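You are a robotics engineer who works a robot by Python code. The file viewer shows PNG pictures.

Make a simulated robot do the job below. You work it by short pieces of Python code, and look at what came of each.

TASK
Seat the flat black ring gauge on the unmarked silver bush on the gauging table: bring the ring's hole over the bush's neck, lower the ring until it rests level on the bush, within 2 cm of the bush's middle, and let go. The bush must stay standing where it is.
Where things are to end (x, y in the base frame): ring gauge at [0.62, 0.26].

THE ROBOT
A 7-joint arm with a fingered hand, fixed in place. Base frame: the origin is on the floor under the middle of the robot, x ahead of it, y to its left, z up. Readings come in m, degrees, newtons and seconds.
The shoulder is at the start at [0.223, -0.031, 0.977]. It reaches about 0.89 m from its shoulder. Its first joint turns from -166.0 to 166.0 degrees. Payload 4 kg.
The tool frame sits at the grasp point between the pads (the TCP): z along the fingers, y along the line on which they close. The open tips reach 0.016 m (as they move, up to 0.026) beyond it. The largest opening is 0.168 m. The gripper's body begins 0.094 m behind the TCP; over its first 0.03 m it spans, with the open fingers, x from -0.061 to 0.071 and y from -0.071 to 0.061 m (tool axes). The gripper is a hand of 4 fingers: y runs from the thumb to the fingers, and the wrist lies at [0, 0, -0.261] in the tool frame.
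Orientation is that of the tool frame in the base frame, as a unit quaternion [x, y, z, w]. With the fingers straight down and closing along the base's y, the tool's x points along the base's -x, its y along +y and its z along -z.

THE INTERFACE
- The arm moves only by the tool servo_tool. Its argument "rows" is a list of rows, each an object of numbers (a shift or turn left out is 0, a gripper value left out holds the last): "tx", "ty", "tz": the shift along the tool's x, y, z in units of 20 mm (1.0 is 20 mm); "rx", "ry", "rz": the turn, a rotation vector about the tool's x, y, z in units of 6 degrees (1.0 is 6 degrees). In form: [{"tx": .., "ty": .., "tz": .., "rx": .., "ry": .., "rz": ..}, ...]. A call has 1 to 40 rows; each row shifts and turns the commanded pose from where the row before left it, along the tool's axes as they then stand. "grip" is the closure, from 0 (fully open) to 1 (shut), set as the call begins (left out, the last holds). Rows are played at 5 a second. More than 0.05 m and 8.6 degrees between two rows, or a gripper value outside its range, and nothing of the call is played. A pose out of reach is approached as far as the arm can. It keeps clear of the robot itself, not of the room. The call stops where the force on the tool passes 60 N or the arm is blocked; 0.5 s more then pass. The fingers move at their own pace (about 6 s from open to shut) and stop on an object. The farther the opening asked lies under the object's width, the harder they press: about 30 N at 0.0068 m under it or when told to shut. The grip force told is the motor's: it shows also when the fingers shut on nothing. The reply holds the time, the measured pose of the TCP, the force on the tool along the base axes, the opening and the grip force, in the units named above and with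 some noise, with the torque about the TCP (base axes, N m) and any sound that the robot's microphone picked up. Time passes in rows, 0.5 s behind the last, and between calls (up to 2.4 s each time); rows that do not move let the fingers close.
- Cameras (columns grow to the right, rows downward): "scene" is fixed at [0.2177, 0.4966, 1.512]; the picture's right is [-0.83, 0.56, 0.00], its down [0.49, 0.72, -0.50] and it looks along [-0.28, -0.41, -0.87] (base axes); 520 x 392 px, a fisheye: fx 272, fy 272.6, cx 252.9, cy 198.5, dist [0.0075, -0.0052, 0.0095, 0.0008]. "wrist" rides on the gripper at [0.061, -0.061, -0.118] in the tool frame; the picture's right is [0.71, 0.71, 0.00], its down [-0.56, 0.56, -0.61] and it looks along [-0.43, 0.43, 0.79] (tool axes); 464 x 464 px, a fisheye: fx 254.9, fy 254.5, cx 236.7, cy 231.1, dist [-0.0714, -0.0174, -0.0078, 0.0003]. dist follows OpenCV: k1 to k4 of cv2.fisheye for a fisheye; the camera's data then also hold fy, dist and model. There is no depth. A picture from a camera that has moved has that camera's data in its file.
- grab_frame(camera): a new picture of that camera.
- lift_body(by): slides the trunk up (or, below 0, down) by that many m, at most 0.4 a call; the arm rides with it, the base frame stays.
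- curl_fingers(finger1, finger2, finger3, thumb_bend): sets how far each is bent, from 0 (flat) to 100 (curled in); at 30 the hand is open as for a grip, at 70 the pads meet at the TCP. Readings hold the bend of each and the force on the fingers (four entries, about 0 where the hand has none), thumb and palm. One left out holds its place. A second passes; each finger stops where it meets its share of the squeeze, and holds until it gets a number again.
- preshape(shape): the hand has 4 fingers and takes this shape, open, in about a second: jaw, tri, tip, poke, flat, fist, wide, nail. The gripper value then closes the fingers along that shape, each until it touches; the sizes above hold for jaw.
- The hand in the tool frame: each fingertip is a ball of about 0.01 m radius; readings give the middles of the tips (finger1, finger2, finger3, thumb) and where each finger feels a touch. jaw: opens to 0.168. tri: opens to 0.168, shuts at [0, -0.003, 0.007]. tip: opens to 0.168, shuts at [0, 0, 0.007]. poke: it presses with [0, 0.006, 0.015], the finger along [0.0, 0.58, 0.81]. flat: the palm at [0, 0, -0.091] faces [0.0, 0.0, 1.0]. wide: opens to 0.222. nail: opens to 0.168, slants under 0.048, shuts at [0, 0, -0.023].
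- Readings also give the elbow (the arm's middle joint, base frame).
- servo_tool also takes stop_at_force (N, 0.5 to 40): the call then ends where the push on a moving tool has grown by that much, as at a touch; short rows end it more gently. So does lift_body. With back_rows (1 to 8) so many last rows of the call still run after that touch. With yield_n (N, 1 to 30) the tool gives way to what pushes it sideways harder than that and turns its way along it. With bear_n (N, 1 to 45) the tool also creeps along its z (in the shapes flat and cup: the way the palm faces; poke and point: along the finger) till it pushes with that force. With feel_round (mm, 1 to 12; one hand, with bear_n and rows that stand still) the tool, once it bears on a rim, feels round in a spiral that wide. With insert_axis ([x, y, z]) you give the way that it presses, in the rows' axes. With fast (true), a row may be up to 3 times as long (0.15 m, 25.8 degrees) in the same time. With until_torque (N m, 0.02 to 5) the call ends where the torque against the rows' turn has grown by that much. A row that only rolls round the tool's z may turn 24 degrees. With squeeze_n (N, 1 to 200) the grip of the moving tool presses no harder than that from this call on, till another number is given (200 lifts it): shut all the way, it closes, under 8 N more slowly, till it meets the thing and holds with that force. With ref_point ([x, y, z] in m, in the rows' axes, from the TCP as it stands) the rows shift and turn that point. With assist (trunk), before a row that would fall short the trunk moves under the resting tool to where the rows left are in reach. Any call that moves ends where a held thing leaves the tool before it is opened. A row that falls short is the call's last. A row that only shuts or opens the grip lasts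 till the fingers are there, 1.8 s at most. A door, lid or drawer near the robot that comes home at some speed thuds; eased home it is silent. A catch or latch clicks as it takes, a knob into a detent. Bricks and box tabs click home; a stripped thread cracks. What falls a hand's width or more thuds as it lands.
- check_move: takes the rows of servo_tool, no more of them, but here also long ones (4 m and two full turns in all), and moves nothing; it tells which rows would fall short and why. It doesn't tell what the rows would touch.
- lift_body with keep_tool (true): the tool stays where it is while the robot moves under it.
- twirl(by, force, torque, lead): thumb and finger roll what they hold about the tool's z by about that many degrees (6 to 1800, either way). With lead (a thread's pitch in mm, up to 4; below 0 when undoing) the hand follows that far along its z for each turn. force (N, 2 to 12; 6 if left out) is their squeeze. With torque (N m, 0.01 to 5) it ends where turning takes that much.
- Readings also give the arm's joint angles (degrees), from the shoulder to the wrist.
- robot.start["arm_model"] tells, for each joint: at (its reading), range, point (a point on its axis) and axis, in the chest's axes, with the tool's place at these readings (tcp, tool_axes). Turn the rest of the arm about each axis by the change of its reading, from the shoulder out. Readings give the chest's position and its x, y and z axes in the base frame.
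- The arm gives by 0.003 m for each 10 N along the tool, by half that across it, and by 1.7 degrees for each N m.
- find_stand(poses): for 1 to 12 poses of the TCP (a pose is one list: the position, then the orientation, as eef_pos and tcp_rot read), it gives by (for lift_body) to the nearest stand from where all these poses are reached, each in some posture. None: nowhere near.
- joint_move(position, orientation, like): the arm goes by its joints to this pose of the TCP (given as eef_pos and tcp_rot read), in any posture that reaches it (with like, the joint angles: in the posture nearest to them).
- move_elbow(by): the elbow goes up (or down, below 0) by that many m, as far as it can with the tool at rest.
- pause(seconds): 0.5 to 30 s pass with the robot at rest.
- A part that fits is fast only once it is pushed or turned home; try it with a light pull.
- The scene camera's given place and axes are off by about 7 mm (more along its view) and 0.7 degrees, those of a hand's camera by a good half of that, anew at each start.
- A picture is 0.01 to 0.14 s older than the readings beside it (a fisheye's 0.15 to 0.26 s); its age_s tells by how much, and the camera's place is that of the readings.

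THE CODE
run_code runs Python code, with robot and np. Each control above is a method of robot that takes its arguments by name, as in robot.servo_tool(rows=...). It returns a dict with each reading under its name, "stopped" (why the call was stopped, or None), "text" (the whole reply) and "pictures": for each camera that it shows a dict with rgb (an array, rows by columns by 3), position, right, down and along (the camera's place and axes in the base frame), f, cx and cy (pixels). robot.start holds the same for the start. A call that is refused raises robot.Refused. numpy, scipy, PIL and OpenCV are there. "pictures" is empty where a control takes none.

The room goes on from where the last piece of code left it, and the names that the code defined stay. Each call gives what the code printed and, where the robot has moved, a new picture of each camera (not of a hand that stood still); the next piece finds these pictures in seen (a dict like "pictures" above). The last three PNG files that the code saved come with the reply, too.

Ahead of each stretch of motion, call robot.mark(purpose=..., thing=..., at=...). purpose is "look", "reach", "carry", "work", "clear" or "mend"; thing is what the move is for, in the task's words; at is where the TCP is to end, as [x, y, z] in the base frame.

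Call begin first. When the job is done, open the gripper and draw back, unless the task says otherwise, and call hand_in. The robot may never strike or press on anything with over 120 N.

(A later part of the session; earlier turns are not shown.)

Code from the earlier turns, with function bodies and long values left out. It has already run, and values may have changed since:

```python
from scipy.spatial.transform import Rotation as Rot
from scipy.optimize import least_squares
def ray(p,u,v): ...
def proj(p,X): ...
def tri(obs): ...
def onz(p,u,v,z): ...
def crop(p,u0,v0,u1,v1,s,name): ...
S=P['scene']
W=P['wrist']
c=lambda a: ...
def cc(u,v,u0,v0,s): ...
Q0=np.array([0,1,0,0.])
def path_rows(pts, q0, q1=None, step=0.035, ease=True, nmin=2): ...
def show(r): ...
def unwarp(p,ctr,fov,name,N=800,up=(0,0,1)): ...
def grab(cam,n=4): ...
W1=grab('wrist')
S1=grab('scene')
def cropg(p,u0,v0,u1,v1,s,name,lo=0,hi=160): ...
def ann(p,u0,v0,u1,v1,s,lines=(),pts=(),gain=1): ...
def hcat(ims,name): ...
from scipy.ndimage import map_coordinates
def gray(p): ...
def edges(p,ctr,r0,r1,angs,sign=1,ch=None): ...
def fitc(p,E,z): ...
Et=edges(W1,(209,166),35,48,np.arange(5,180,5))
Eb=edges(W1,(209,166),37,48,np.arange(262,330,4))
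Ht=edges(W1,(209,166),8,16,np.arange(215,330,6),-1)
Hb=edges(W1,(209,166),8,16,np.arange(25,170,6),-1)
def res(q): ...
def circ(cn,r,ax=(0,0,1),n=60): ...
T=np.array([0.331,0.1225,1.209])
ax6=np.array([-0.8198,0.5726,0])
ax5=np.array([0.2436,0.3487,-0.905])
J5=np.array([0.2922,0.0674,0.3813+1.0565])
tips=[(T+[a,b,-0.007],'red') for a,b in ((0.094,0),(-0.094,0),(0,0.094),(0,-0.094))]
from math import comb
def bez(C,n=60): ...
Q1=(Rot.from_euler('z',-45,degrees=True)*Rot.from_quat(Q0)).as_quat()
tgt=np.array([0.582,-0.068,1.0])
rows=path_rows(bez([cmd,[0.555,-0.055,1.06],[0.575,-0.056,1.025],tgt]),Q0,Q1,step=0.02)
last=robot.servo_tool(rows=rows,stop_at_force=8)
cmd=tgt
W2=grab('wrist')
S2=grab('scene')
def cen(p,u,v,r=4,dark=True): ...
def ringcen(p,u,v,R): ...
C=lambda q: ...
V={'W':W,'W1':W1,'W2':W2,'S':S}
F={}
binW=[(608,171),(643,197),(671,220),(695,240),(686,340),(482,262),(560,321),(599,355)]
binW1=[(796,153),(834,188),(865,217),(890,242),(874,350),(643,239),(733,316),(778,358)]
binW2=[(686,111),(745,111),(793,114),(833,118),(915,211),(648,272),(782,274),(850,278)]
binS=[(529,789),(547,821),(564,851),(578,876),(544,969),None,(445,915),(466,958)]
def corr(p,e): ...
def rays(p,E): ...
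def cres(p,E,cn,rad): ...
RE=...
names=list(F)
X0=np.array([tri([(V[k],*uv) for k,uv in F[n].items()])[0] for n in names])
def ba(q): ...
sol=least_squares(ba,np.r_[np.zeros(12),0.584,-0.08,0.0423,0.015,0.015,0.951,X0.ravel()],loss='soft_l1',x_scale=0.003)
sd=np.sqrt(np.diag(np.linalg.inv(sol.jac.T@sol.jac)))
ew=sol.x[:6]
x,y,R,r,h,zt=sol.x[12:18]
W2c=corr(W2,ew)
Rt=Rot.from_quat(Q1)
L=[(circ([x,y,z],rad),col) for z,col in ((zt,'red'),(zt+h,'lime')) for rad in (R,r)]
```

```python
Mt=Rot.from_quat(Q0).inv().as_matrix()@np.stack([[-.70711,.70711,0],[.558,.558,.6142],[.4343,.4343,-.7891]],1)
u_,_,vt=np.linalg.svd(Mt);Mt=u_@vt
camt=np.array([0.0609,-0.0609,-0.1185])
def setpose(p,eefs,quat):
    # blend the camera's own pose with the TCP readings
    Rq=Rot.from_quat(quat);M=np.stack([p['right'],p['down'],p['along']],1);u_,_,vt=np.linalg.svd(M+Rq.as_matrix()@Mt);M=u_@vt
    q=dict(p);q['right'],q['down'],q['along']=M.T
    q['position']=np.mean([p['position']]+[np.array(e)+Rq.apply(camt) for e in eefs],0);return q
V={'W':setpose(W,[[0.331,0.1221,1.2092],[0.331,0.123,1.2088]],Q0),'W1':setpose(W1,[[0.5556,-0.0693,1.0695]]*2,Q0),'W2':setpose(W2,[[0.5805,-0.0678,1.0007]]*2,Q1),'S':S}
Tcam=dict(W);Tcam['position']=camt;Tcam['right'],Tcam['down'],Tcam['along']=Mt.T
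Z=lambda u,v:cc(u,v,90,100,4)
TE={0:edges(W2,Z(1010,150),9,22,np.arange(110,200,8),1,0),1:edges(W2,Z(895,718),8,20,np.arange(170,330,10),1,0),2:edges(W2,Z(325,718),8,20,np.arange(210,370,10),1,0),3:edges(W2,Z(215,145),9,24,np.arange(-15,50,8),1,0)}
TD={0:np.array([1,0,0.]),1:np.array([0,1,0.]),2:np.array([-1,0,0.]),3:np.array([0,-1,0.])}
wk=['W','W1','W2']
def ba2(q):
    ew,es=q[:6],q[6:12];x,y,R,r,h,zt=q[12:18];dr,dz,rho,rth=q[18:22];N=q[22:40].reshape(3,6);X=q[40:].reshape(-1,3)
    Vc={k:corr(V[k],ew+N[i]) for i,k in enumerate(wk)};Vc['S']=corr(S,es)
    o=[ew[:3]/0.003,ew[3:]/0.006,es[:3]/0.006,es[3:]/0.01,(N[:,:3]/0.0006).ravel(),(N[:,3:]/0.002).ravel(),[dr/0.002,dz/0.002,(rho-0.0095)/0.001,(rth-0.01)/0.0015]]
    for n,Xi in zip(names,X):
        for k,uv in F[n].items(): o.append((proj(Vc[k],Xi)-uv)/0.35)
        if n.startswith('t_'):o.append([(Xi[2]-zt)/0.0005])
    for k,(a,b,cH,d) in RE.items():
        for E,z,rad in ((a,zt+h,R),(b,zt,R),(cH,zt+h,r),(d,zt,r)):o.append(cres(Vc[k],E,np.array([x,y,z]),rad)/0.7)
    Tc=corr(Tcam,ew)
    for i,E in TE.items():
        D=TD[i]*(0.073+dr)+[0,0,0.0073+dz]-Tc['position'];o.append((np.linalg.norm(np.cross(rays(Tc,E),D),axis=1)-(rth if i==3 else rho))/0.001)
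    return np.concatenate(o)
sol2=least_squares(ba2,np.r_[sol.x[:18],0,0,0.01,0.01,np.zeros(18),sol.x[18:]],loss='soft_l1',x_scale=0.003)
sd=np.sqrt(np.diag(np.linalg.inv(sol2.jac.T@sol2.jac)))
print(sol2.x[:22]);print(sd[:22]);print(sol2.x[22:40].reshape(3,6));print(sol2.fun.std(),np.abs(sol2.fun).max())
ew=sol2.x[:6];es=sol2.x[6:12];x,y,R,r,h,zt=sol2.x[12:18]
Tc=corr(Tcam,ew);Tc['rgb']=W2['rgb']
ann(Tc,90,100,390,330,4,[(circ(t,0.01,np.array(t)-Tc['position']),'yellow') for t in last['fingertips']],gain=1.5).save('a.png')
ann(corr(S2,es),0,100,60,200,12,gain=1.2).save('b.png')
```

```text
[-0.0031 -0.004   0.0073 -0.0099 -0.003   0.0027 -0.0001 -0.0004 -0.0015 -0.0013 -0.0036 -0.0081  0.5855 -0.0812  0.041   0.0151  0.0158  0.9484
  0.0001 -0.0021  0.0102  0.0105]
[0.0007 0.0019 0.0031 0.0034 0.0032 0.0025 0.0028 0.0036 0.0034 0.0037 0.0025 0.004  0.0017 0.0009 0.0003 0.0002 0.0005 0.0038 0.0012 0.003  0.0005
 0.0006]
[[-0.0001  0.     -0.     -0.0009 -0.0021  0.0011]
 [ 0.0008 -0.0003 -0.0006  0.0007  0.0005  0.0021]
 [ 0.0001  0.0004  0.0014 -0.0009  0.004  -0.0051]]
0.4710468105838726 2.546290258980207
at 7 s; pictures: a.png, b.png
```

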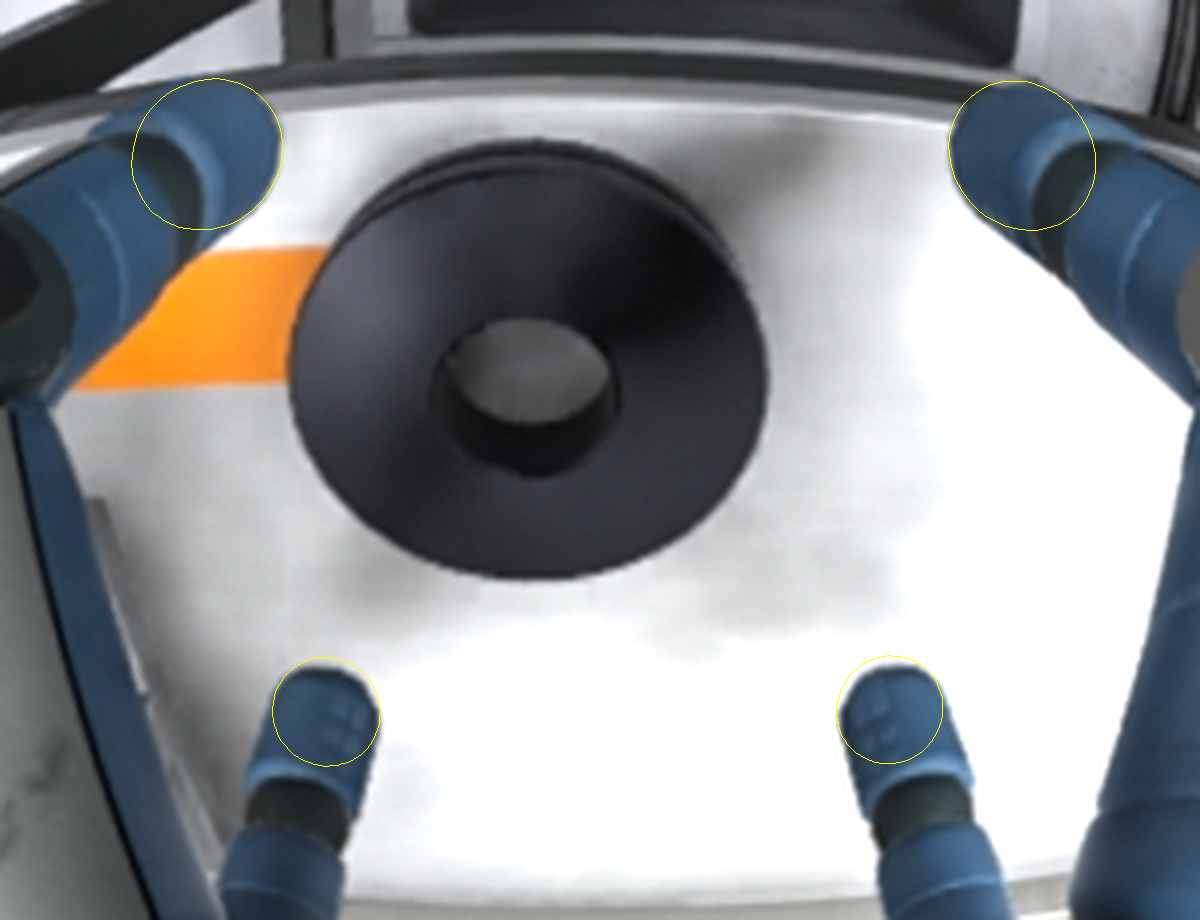

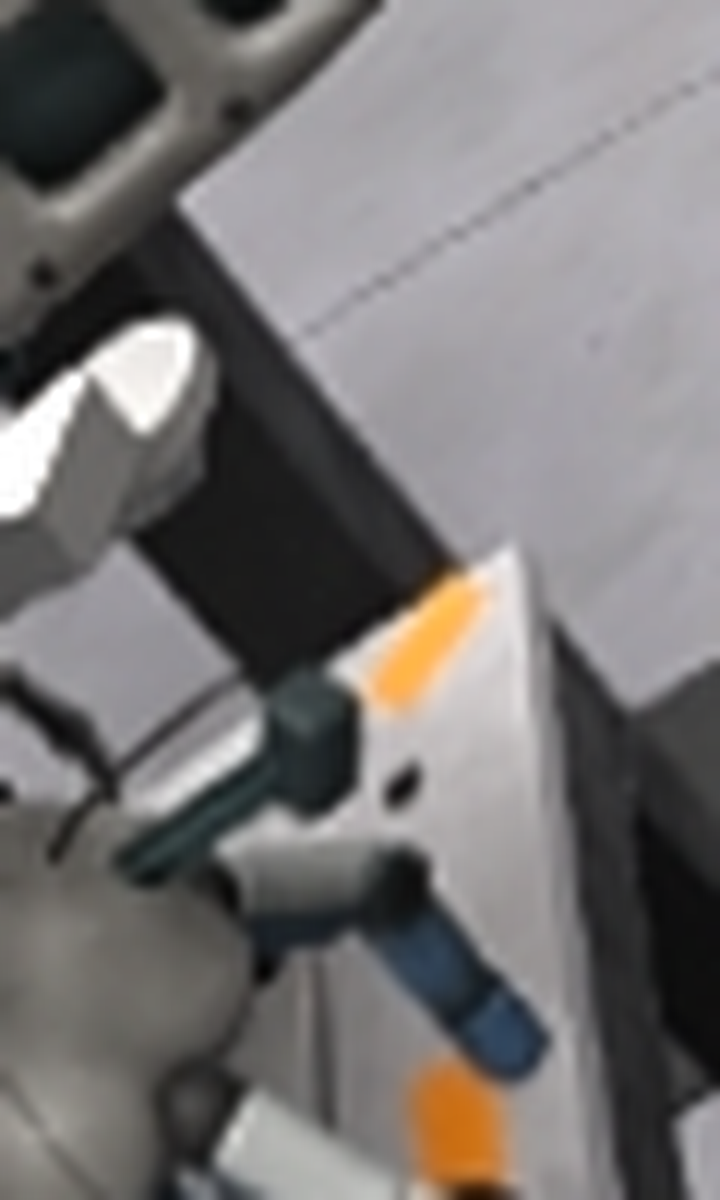

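```python
cur=np.array([0.5808,-0.0678,1.0008])
tgt=np.array([0.585,-0.0795,0.973])
rows=path_rows(bez([cur,[0.584,-0.077,0.995],[0.585,-0.0795,0.988],tgt]),Q1,step=0.005,ease=False)
rows+=[dict(tz=0.0015/0.02)]*8+[dict(tz=-0.0015/0.02)]
robot.mark(purpose='reach',thing='ring gauge',at=[0.585,-0.0795,0.968])
last=robot.servo_tool(rows=rows,stop_at_force=3,back_rows=1,grip=0.38)
print(last['text'])
```

```text
time_s: 10.5
eef_pos: [0.5863, -0.0796, 0.9684]
tcp_rot: [0.382, 0.924, 0.0, -0.001]
force: [0.3, 0.2, -0.6]
wrist_torque: [0.02, -0.01, 0.0]
grip_width: 0.1043
finger_force: 0.0
shape: jaw
bend: [45.0, 45.0, 45.0, 45.0]
finger forces: [0.0, 0.0, 0.0, 0.0, 0.0, 0.1]
fingertips: [[0.0616, -0.0002, 0.0065], [0.0002, 0.0611, 0.0068], [-0.0623, -0.0004, 0.0056], [-0.0003, -0.0618, 0.0075]]
joint angles: [31.5, -32.5, 15.5, 95.9, -0.3, 68.7, -43.8]
elbow: [0.3052, -0.0876, 1.2991]
joints allow a turn about the tool's z of: [230.0, -130.0]
a touch in row 13; it went on from row 16
trunk travel left (down, up): [-0.541, 0.049]
chest position: [0.0005, -0.0, 1.0568]
chest axes: [[1.0, 0.0, 0.0], [0.0, 1.0, 0.0], [0.0, 0.0, 1.0]]
at 11 s; pictures: scene, wrist
```

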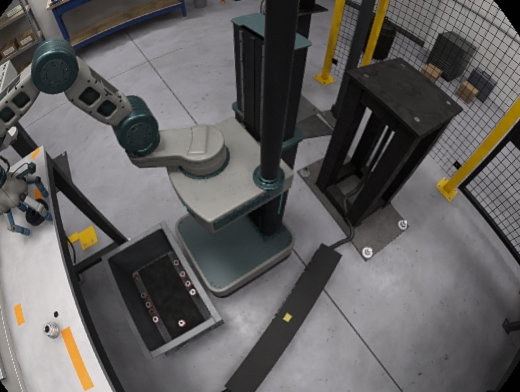

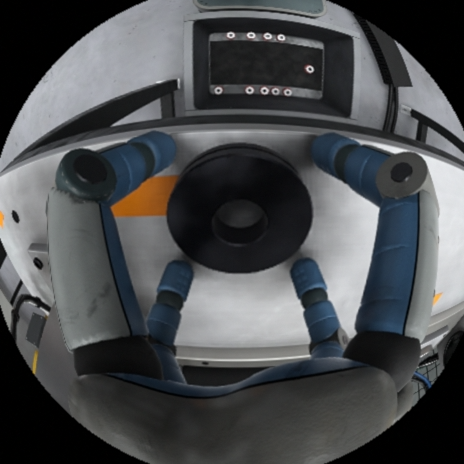

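```python
W3=grab('wrist');l3=last
robot.mark(purpose='reach',thing='ring gauge',at=[0.586,-0.0796,0.968])
last=robot.servo_tool(rows=[dict(tx=0)],grip=1.0,squeeze_n=28)
print(last['text'])
W4=grab('wrist');l4=last
hcat([ann(W3,130,110,350,320,4,gain=1.5),ann(W4,130,110,350,320,4,gain=1.5)],'a.png')
```

```text
time_s: 12.4
eef_pos: [0.5854, -0.0798, 0.9684]
tcp_rot: [0.381, 0.925, 0.002, -0.001]
force: [-1.1, 0.4, -0.3]
mean force: [-0.23, -0.05, -0.15]
wrist_torque: [0.07, -0.02, 0.07]
grip_width: 0.0782
finger_force: 27.6
shape: jaw
bend: [52.0, 54.0, 53.0, 50.0]
finger forces: [26.0, 24.2, 24.3, 0.0, 26.4, 0.0]
fingertips: [[0.0469, -0.0003, 0.0059], [0.0001, 0.043, 0.0072], [-0.0466, 0.0005, 0.0058], [-0.0002, -0.0502, 0.006]]
touch: [[0.0406, -0.0002, 0.0064], [0.0005, 0.0369, 0.0068], [-0.0397, -0.0005, 0.0065], [0.0003, -0.0437, 0.0061]]
joint angles: [31.5, -32.4, 15.5, 96.0, -0.6, 68.6, -43.7]
elbow: [0.3052, -0.0876, 1.2991]
joints allow a turn about the tool's z of: [230.0, -130.0]
trunk travel left (down, up): [-0.541, 0.049]
chest position: [0.0005, -0.0, 1.0567]
chest axes: [[1.0, 0.0001, -0.0001], [-0.0001, 1.0, 0.0], [0.0001, 0.0, 1.0]]
at 12 s; pictures: scene, wrist, a.png
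```

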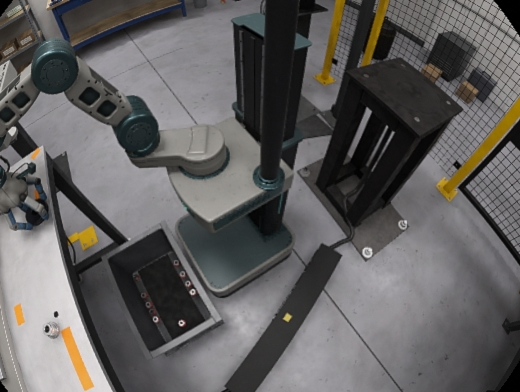

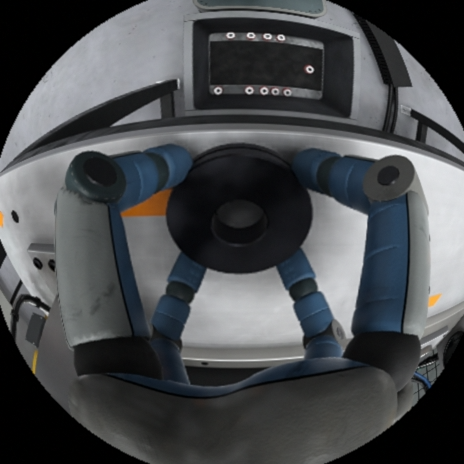

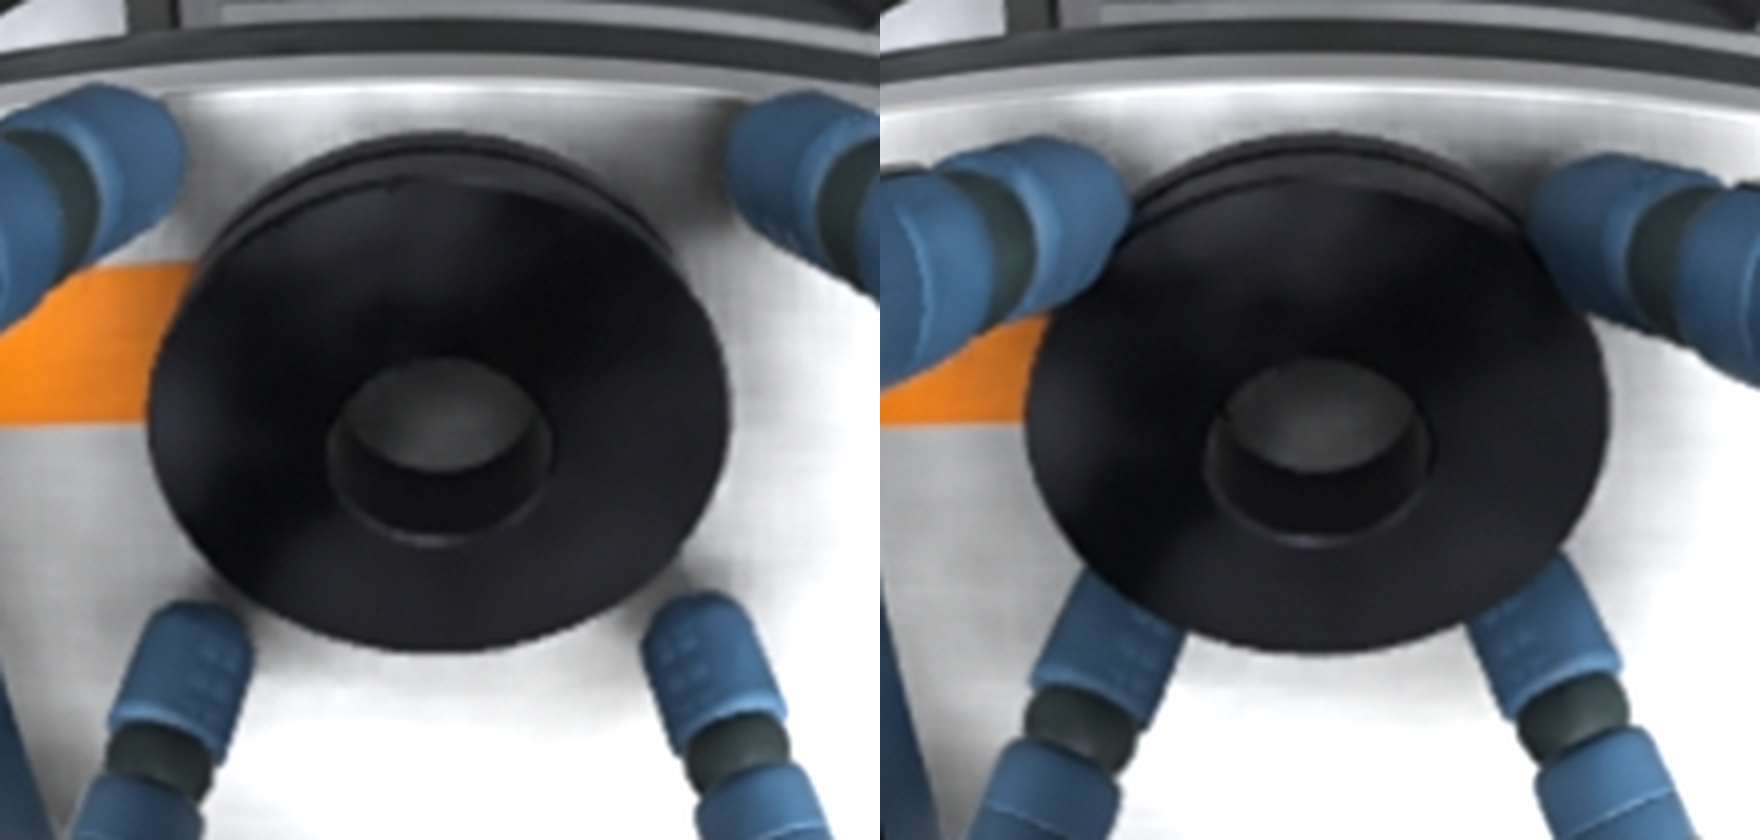

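```python
def camat(pos,quat,e,rgb):
    Rq=Rot.from_quat(quat);q=dict(W);q['position']=np.array(pos)+Rq.apply(camt);q['right'],q['down'],q['along']=(Rq.as_matrix()@Mt).T;q['rgb']=rgb;return corr(q,e)
Vc={k:corr(V[k],ew+sol2.x[22:40].reshape(3,6)[i]) for i,k in enumerate(wk)};Vc['S']=corr(S,es)
B,_=tri([(Vc['S'],*cc(308,408,25,300,14)),(Vc['W'],*cc(374,508,160,240,14)),(Vc['W1'],*C((1036,967)))]);print(B,_)
Q2=(Rot.from_euler('z',-25,degrees=True)*Rot.from_quat(Q0)).as_quat()
tgt=np.array([0.606,0.175,1.018])
pc=camat(tgt,Q2,ew,W4['rgb'])
ann(pc,130,110,450,380,3,[(circ([B[0],B[1],z],rr),'red') for z,rr in ((0.95,0.019),(B[2],0.014))]).save('a.png')
cur=np.array([0.5856,-0.0797,0.9684])
crv=bez([cur,cur+[0,0,0.05],[0.587,-0.04,1.025],[0.598,0.10,1.02],tgt],200)
rows=path_rows(crv,Q1,Q2,step=0.028)
print(len(rows),crv[::20]);print(robot.check_move(rows=rows)['text'])
```

```text
[0.6246 0.2619 0.9764] [array([ 0.1, -0.2]), array([ 0.4, -0.2]), array([-0.5,  0.5])]
16 [[ 0.5856 -0.0797  0.9684]
 [ 0.5857 -0.0771  0.986 ]
 [ 0.5862 -0.0685  0.9991]
 [ 0.5871 -0.0533  1.0084]
 [ 0.5885 -0.0314  1.0145]
 [ 0.5906 -0.0032  1.0182]
 [ 0.5931  0.0302  1.0199]
 [ 0.5961  0.0673  1.0203]
 [ 0.5994  0.1059  1.0198]
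 [ 0.6028  0.1434  1.0189]]
every row is in reach
fingertips at the last pose, as now bent (base frame): [[0.563, 0.196, 1.012], [0.624, 0.215, 1.011], [0.648, 0.156, 1.012], [0.585, 0.131, 1.012]]
at 12 s; pictures: scene, wrist, a.png
```

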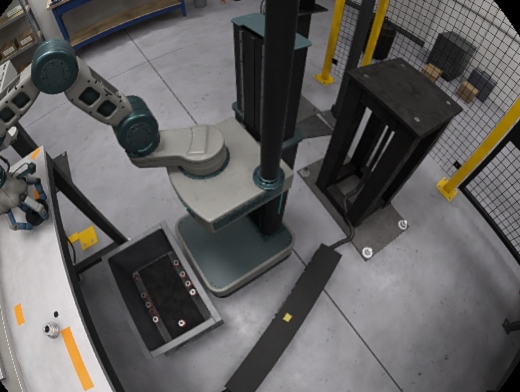

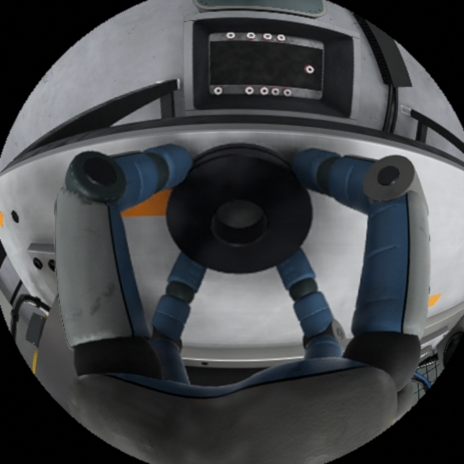

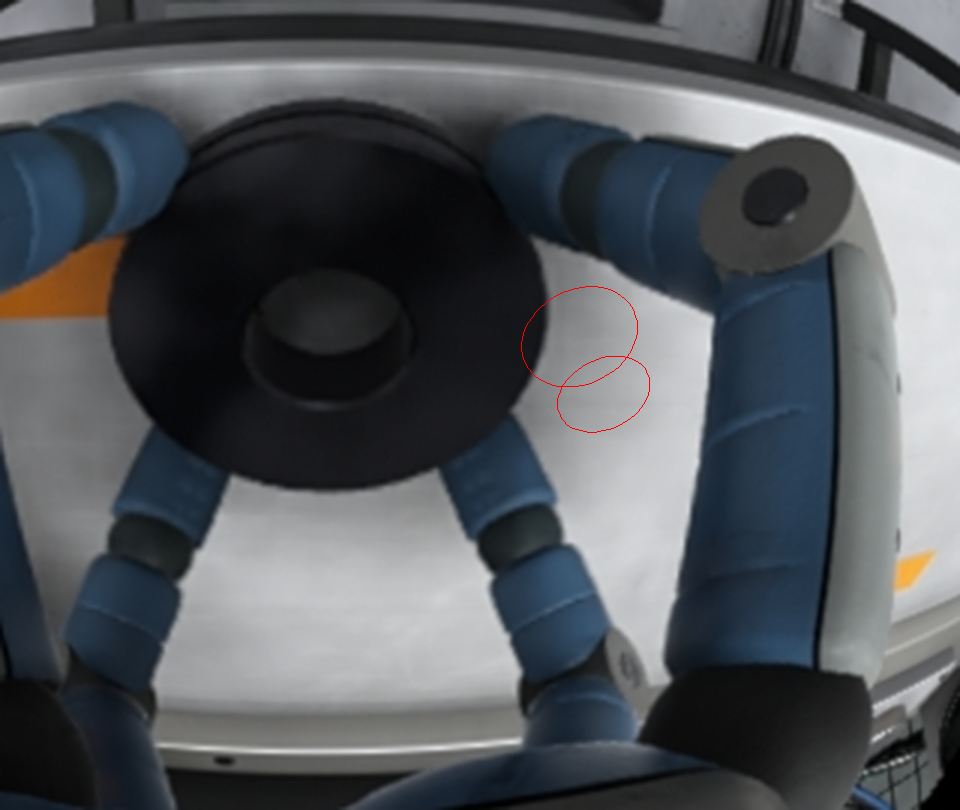

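```python
tgt=np.array([0.609,0.167,1.012])
crv=bez([cur,cur+[0,0,0.045],[0.587,-0.035,1.02],[0.599,0.10,1.015],tgt],200)
robot.mark(purpose='carry',thing='ring gauge',at=tgt.tolist())
last=robot.servo_tool(rows=path_rows(crv,Q1,Q2,step=0.028))
print(last['text'])
W5=grab('wrist');l5=last;S5=grab('scene')
ann(W5,130,110,400,320,4,gain=1.2).save('a.png');ann(W5,300,185,380,270,12).save('b.png')
```

```text
time_s: 15.9
eef_pos: [0.6102, 0.1695, 1.0126]
tcp_rot: [0.219, 0.976, 0.0, -0.002]
force: [0.2, 0.0, -5.8]
wrist_torque: [0.01, -0.01, -0.01]
grip_width: 0.0782
finger_force: 28.0
shape: jaw
bend: [52.0, 54.0, 53.0, 50.0]
finger forces: [25.7, 24.5, 24.9, 0.0, 26.4, 0.0]
fingertips: [[0.0469, -0.0003, 0.0059], [0.0001, 0.043, 0.0072], [-0.0466, 0.0005, 0.0058], [-0.0002, -0.0502, 0.006]]
touch: [[0.0415, 0.0003, 0.0057], [-0.0005, 0.0361, 0.0072], [-0.0402, -0.0002, 0.0062], [0.0004, -0.044, 0.0057]]
joint angles: [7.4, -33.4, 24.5, 74.1, -0.8, 81.7, -37.9]
elbow: [0.3538, 0.042, 1.2809]
joints allow a turn about the tool's z of: [220.0, -200.0]
trunk travel left (down, up): [-0.541, 0.049]
chest position: [0.0009, 0.0002, 1.0567]
chest axes: [[1.0, 0.0, -0.0005], [0.0, 1.0, -0.0002], [0.0005, 0.0002, 1.0]]
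at 16 s; pictures: scene, wrist, a.png, b.png
```

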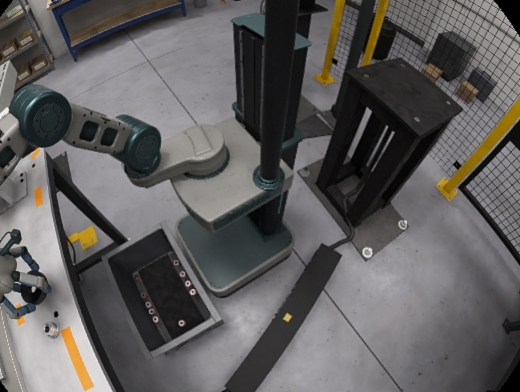

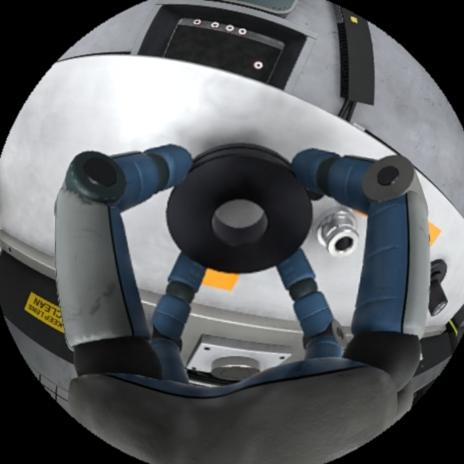

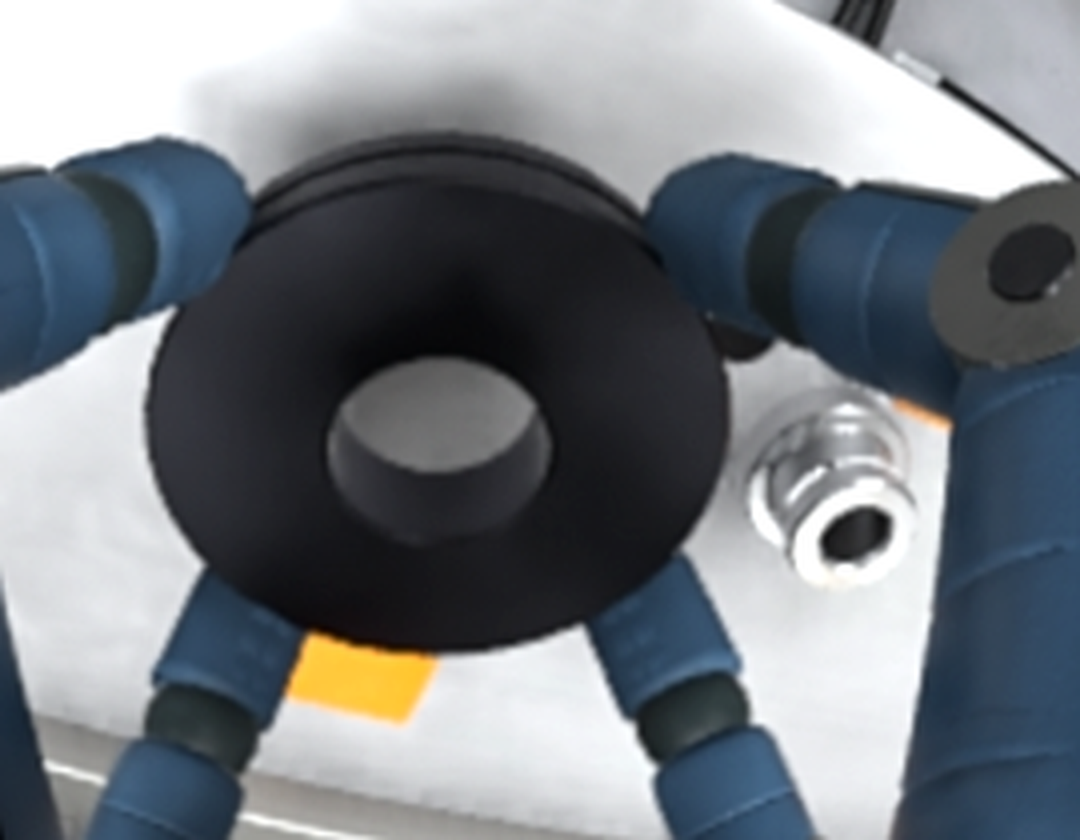

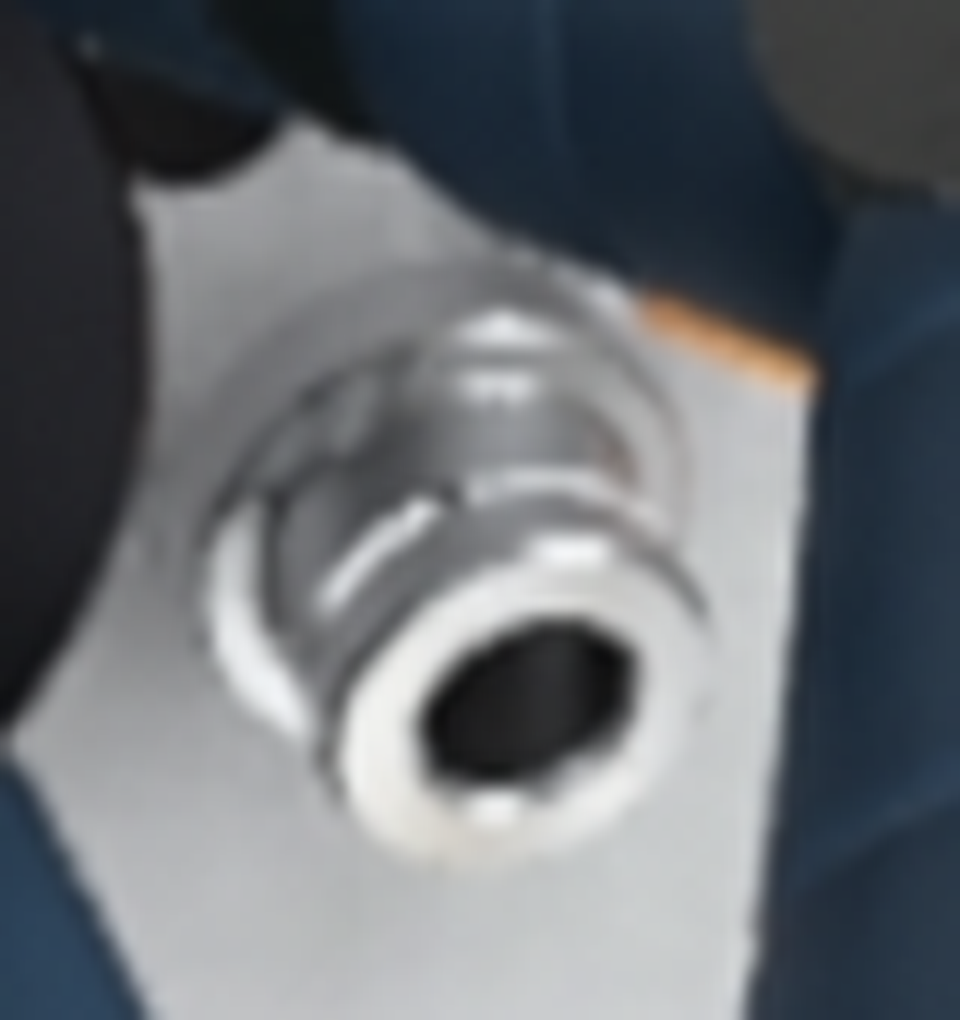

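```python
print(W5['position'],W5['along'],W5['right'])
W5b=grab('wrist',6);S5=grab('scene');print(W5b['position'],W5b['along'],W5b['right'])
cm=robot.check_move(rows=[dict(tx=0)]);print({k:v for k,v in cm.items() if k!='pictures'})
print('tcp',W5b['position']-Rot.from_quat(Q2).apply(camt))
print(cen(W5,343.5,243,12),cen(W5b,343.5,243,12))
cropg(W5b,305,195,375,265,14,'a.png',90,255);crop(W5b,0,0,464,464,3,'b.png');crop(S5,0,250,100,360,9,'c.png')
```

```text
[0.5287 0.1394 1.1318] [ 0.5737  0.2059 -0.7927] [-0.336   0.9419  0.0014]
[0.5287 0.1394 1.1318] [ 0.5737  0.2059 -0.7927] [-0.336   0.9419  0.0014]
{'stopped': None, 'text': 'every row is in reach\nfingertips at the last pose, as now bent (base frame): [[0.566, 0.188, 1.006], [0.627, 0.207, 1.005], [0.651, 0.148, 1.006], [0.588, 0.122, 1.006]]', 'every row is in reach': '', 'fingertips at the last pose, as now bent (base frame)': [[0.566, 0.188, 1.006], [0.627, 0.207, 1.005], [0.651, 0.148, 1.006], [0.588, 0.122, 1.006]]}
tcp [0.6096 0.1689 1.0133]
(np.float64(343.3840435704538), np.float64(243.2447655754762)) (np.float64(343.3819725057434), np.float64(243.24591363675054))
at 16 s; pictures: scene, wrist, a.png, b.png, c.png
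```

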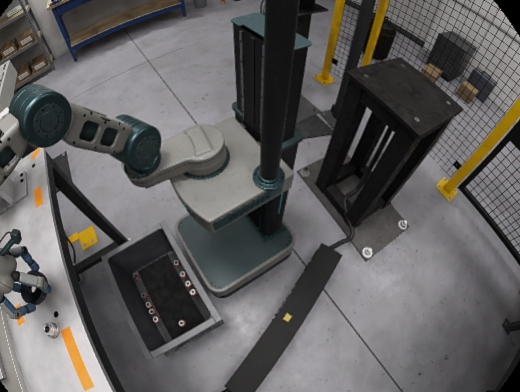

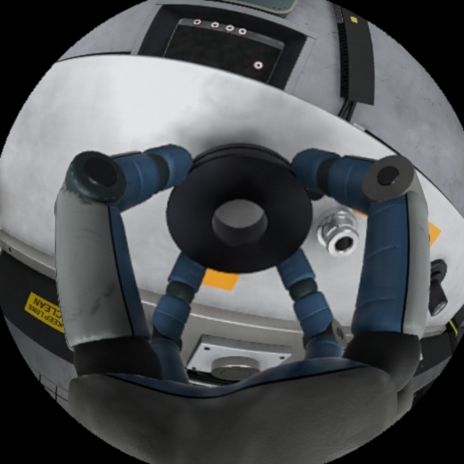

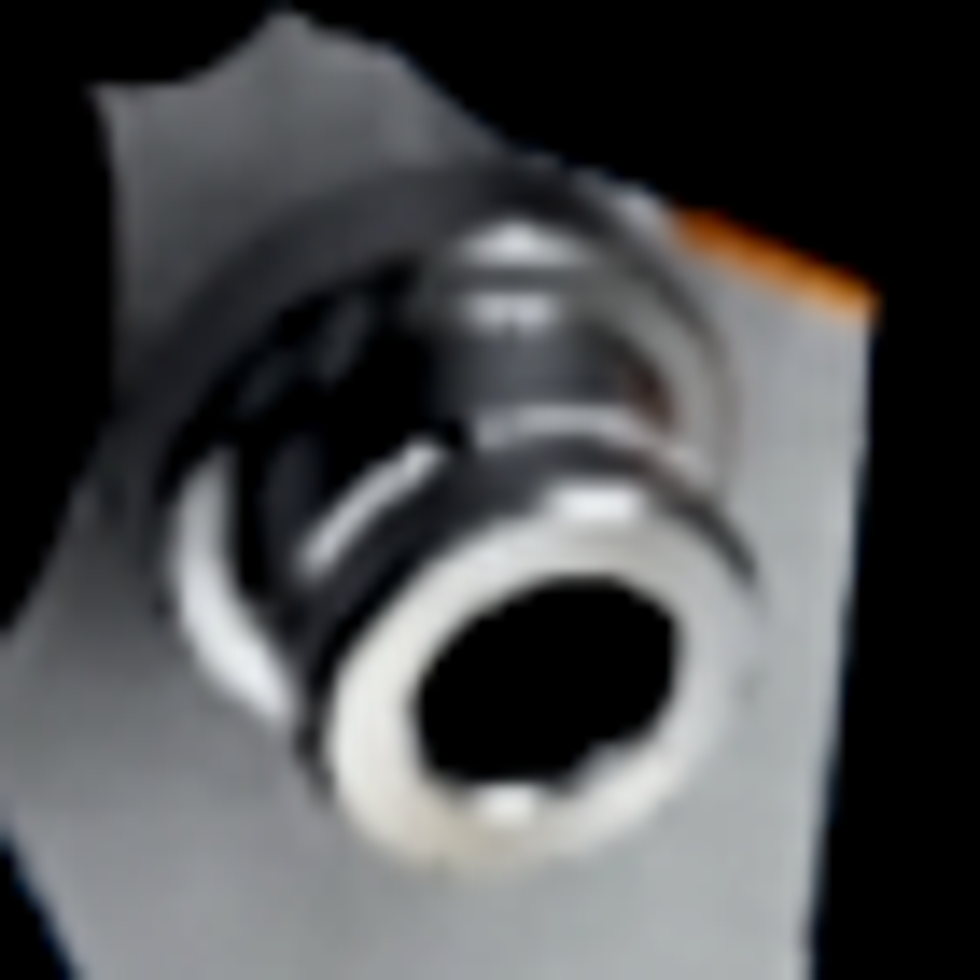

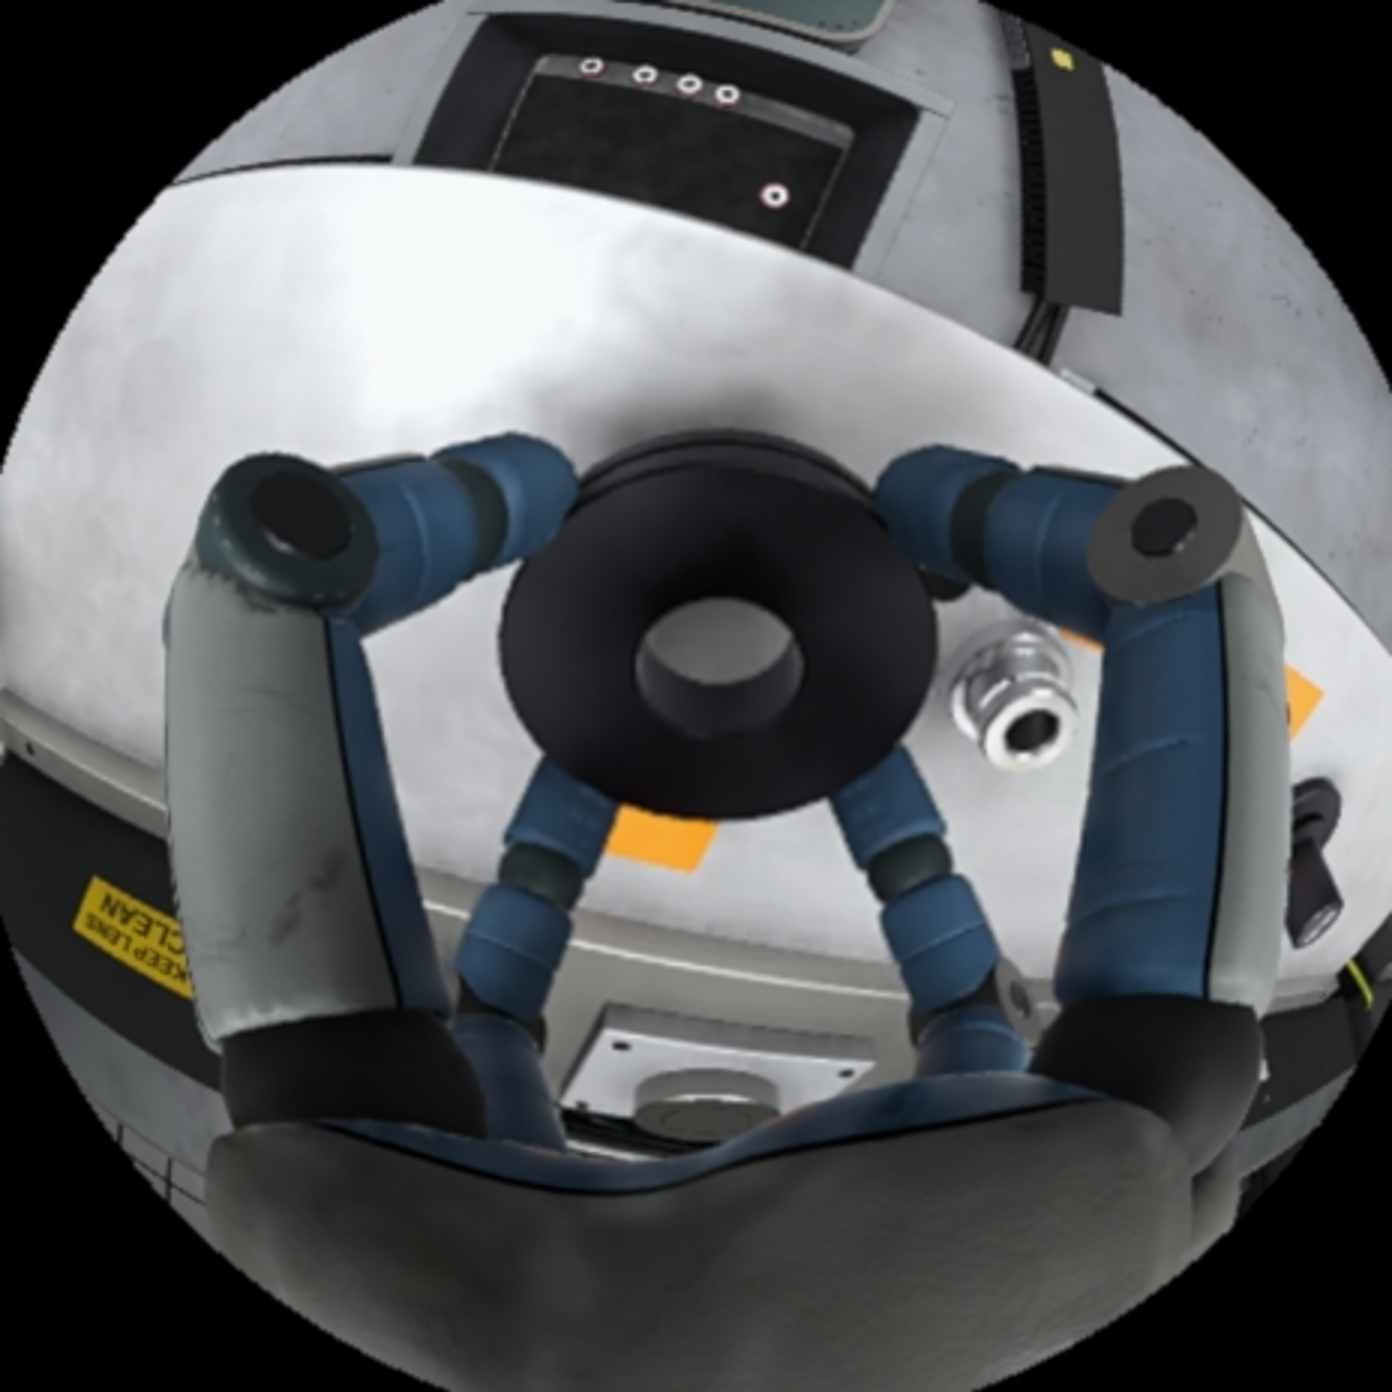

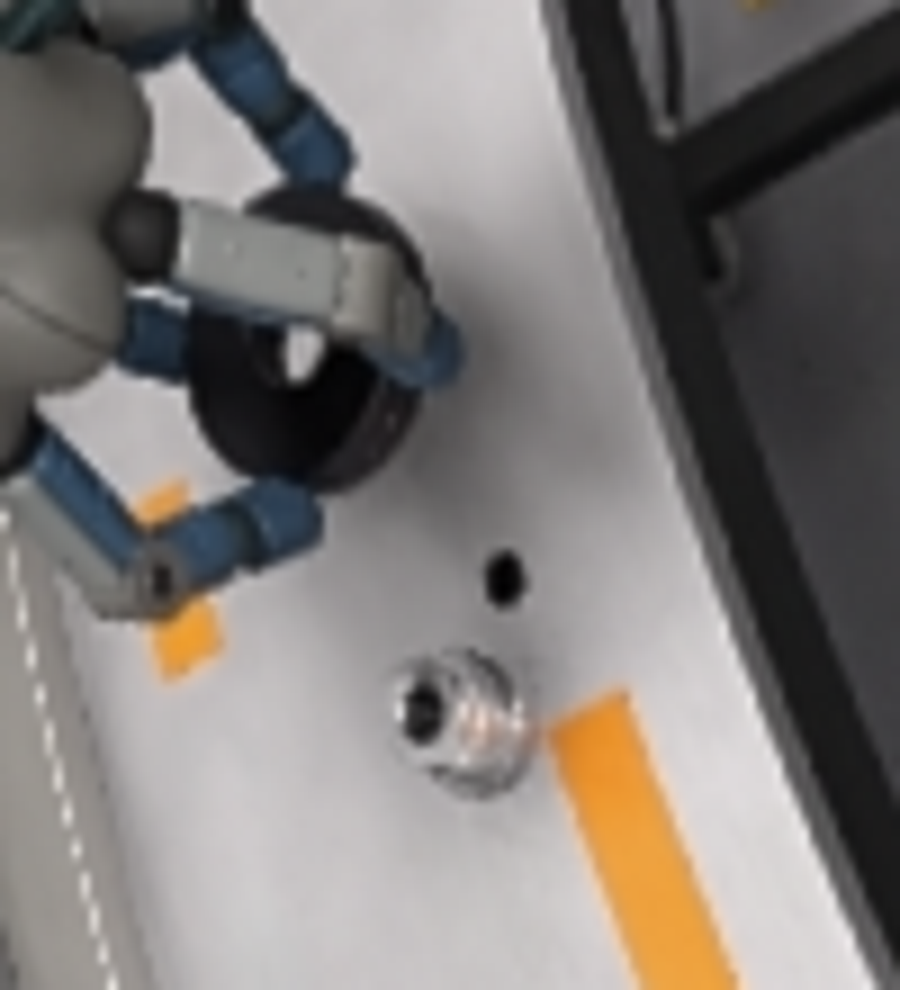

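```python
V['W4']=setpose(W4,[l4['eef_pos'],l3['eef_pos']],l4['tcp_rot']);V['W5']=setpose(W5b,[l5['eef_pos'],[0.609,0.1675,1.012]],l5['tcp_rot'])
wk=['W','W1','W2','W4','W5']
Xs=dict(zip(names,sol2.x[40:].reshape(-1,3)))
for i,q in enumerate([(592,65),(645,74),(690,84),(727,93),(775,195)]):F[f'bin{i}']['W5']=ringcen(W5b,*C(q),2.8)
for i,q in enumerate([(230.5,35),(250.5,35.5),(267.5,36.3),(281,37.7),(309.5,69),(218,90),(264,90.5),(287,92)]):F[f'bin{i}']['W4']=ringcen(W4,*q,2.8)
F['yel']['W5']=cen(W5b,*C((1062,58)),6,False)
F['t_3']['W5']=cc(407,726,130,110,4);F['t_C']['W5']=C((1325,693))
F['t_hole2']['W4']=cen(W4,15,216,7)
ctr=(239.5,212)
RE['W4']=(edges(W5b,ctr,54,80,np.r_[np.arange(-15,26,4),np.arange(60,121,4),np.arange(152,198,4)]),edges(W5b,ctr,66,75,np.arange(248,298,3)),edges(W5b,(239.5,214),10,26,np.arange(205,336,6),-1),edges(W5b,(239.5,214),10,23,np.arange(30,151,6),-1))
Zb=lambda u,v:cc(u,v,305,195,14)
bore=edges(W5b,Zb(548,685),5,11.5,np.r_[np.arange(135,375,8)],1)
topo=np.r_[edges(W5b,Zb(535,690),10,18,np.arange(150,256,6),-1),edges(W5b,Zb(535,690),10,18,np.r_[np.arange(45,80,8),np.arange(122,145,8)],-1)]
flt=edges(W5b,Zb(450,500),17,23,np.arange(132,186,6),-1)
flb=np.array([Zb(*q) for q in [(200,275),(260,220),(330,185),(400,165),(460,160),(640,222),(700,290),(735,370)]])
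flt=np.r_[flt,[Zb(*q) for q in [(230,365),(300,300),(400,250)]]]
names=list(F);X0=np.array([Xs[n] for n in names]);nv=len(wk)
bobs={'S':cc(308,408,25,300,14),'W':cc(374,508,160,240,14),'W1':C((1036,968))}
def ba3(q):
    ew,es=q[:6],q[6:12];x,y,R,r,h,zt=q[12:18];dr,dz,rho,rth=q[18:22];bx,by,H,rb,rn,rf,hf=q[22:29];N=q[29:29+6*nv].reshape(nv,6);X=q[29+6*nv:].reshape(-1,3)
    Vc={k:corr(V[k],ew+N[i]) for i,k in enumerate(wk)};Vc['S']=corr(S,es)
    o=[ew[:3]/[0.003,0.003,0.005],ew[3:]/0.006,es[:3]/0.006,es[3:]/0.01,(N[:,:3]/0.0007).ravel(),(N[:,3:]/0.0025).ravel(),[dr/0.002,dz/0.002,(rho-0.0095)/0.001,(rth-0.01)/0.0015,(zt-0.9505)/0.001]]
    for n,Xi in zip(names,X):
        for k,uv in F[n].items(): o.append((proj(Vc[k],Xi)-uv)/0.35)
        if n.startswith('t_'):o.append([(Xi[2]-zt)/0.0005])
    for k,(a,b,cH,d) in RE.items():
        for E,z,rad in ((a,zt+h,R),(b,zt,R),(cH,zt+h,r),(d,zt,r)):o.append(cres(Vc[k],E,np.array([x,y,z]),rad)/0.7)
    Tc=corr(Tcam,ew)
    for i,E in TE.items():
        D=TD[i]*(0.073+dr)+[0,0,0.0073+dz]-Tc['position'];o.append((np.linalg.norm(np.cross(rays(Tc,E),D),axis=1)-(rth if i==3 else rho))/0.0015)
    o.append((totool(Vc['W4'],Tc,[x,y,zt+0.012])[:2]-[0.0002,-0.0036])/0.0005)
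    for E,z,rad,s in ((bore,H,rb,1),(topo,H,rn,1),(flt,hf,rf,1),(flb,0,rf,1)):o.append(cres(Vc['W5'],E,np.array([bx,by,zt+z]),rad)/s)
    for k,uv in bobs.items():o.append((proj(Vc[k],np.array([bx,by,zt+H]))-uv)/0.4)
    return np.concatenate(o)
Mof=lambda p:np.stack([p['right'],p['down'],p['along']],1)
def totool(p,Tc,X): return Tc['position']+Mof(Tc)@(Mof(p).T@(np.array(X)-p['position']))
sol3=least_squares(ba3,np.r_[sol2.x[:22],0.6246,0.262,0.027,0.008,0.013,0.018,0.006,np.zeros(6*nv),X0.ravel()],loss='soft_l1',x_scale=0.003)
sd=np.sqrt(np.diag(np.linalg.inv(sol3.jac.T@sol3.jac)));q=sol3.x
print(q[:12]);print(q[12:22],sd[12:22]);print(q[22:29],sd[22:29]);N=q[29:29+6*nv].reshape(nv,6);print(N);print(sol3.fun.std(),np.abs(sol3.fun).max())
ew,es=q[:6],q[6:12];x,y,R,r,h,zt=q[12:18];bx,by,H,rb,rn,rf,hf=q[22:29]
Vc={k:corr(V[k],ew+N[i]) for i,k in enumerate(wk)};Vc['S']=corr(S5,es);Tc=corr(Tcam,ew)
rt=totool(Vc['W4'],Tc,[x,y,zt]);rt2=totool(Vc['W4'],Tc,[x,y,zt+1])-rt;print('ring bottom in tool',rt,rt2)
ringnow=totool(Tc,Vc['W5'],rt);print('ring now',ringnow,'axis',totool(Tc,Vc['W5'],rt+rt2)-ringnow,'to go',np.array([bx,by,zt+H])-ringnow)
BL=lambda:[(circ([bx,by,zt+z],rr),col) for z,rr,col in ((H,rb,'red'),(H,rn,'red'),(hf,rf,'lime'),(0,rf,'cyan'),(hf,rn,'yellow'))]
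hcat([ann(Vc['W5'],305,195,375,265,10,BL()+[(circ([bx,by,zt+H-0.002],r),'blue')]),ann(Vc['S'],37,315,67,345,16,BL()),ann(Vc['W'],173,255,203,285,16,BL())],'a.png')
```

```text
[-0.0031 -0.0041  0.0068 -0.0076 -0.0031  0.0017 -0.0017 -0.0017  0.0017  0.0012 -0.0049 -0.0105]
[ 0.5835 -0.081   0.0408  0.015   0.0156  0.9506  0.0004 -0.0012  0.0101  0.0103] [0.0008 0.0007 0.0002 0.0001 0.0003 0.0009 0.0008 0.0014 0.0006 0.0008]
[0.6218 0.2608 0.0273 0.0084 0.0141 0.0198 0.0085] [0.0011 0.0011 0.0005 0.0002 0.0002 0.0003 0.0008]
[[-0.     -0.     -0.0002 -0.0014 -0.0006  0.0003]
 [ 0.0014 -0.0001 -0.0012 -0.0004  0.0042  0.0022]
 [-0.0002  0.0003  0.0002 -0.0009  0.007  -0.0068]
 [ 0.0005 -0.0002  0.001  -0.     -0.0014 -0.0002]
 [-0.0004  0.0001  0.0001  0.0012 -0.0029  0.001 ]]
0.7750086287402805 11.6483686799753
ring bottom in tool [ 0.0003 -0.0034  0.0167] [ 0.0028  0.0022 -1.    ]
ring now [0.6079 0.1647 0.9955] axis [0.004 0.005 1.   ] to go [ 0.0139  0.0961 -0.0176]
at 16 s; pictures: a.png
```

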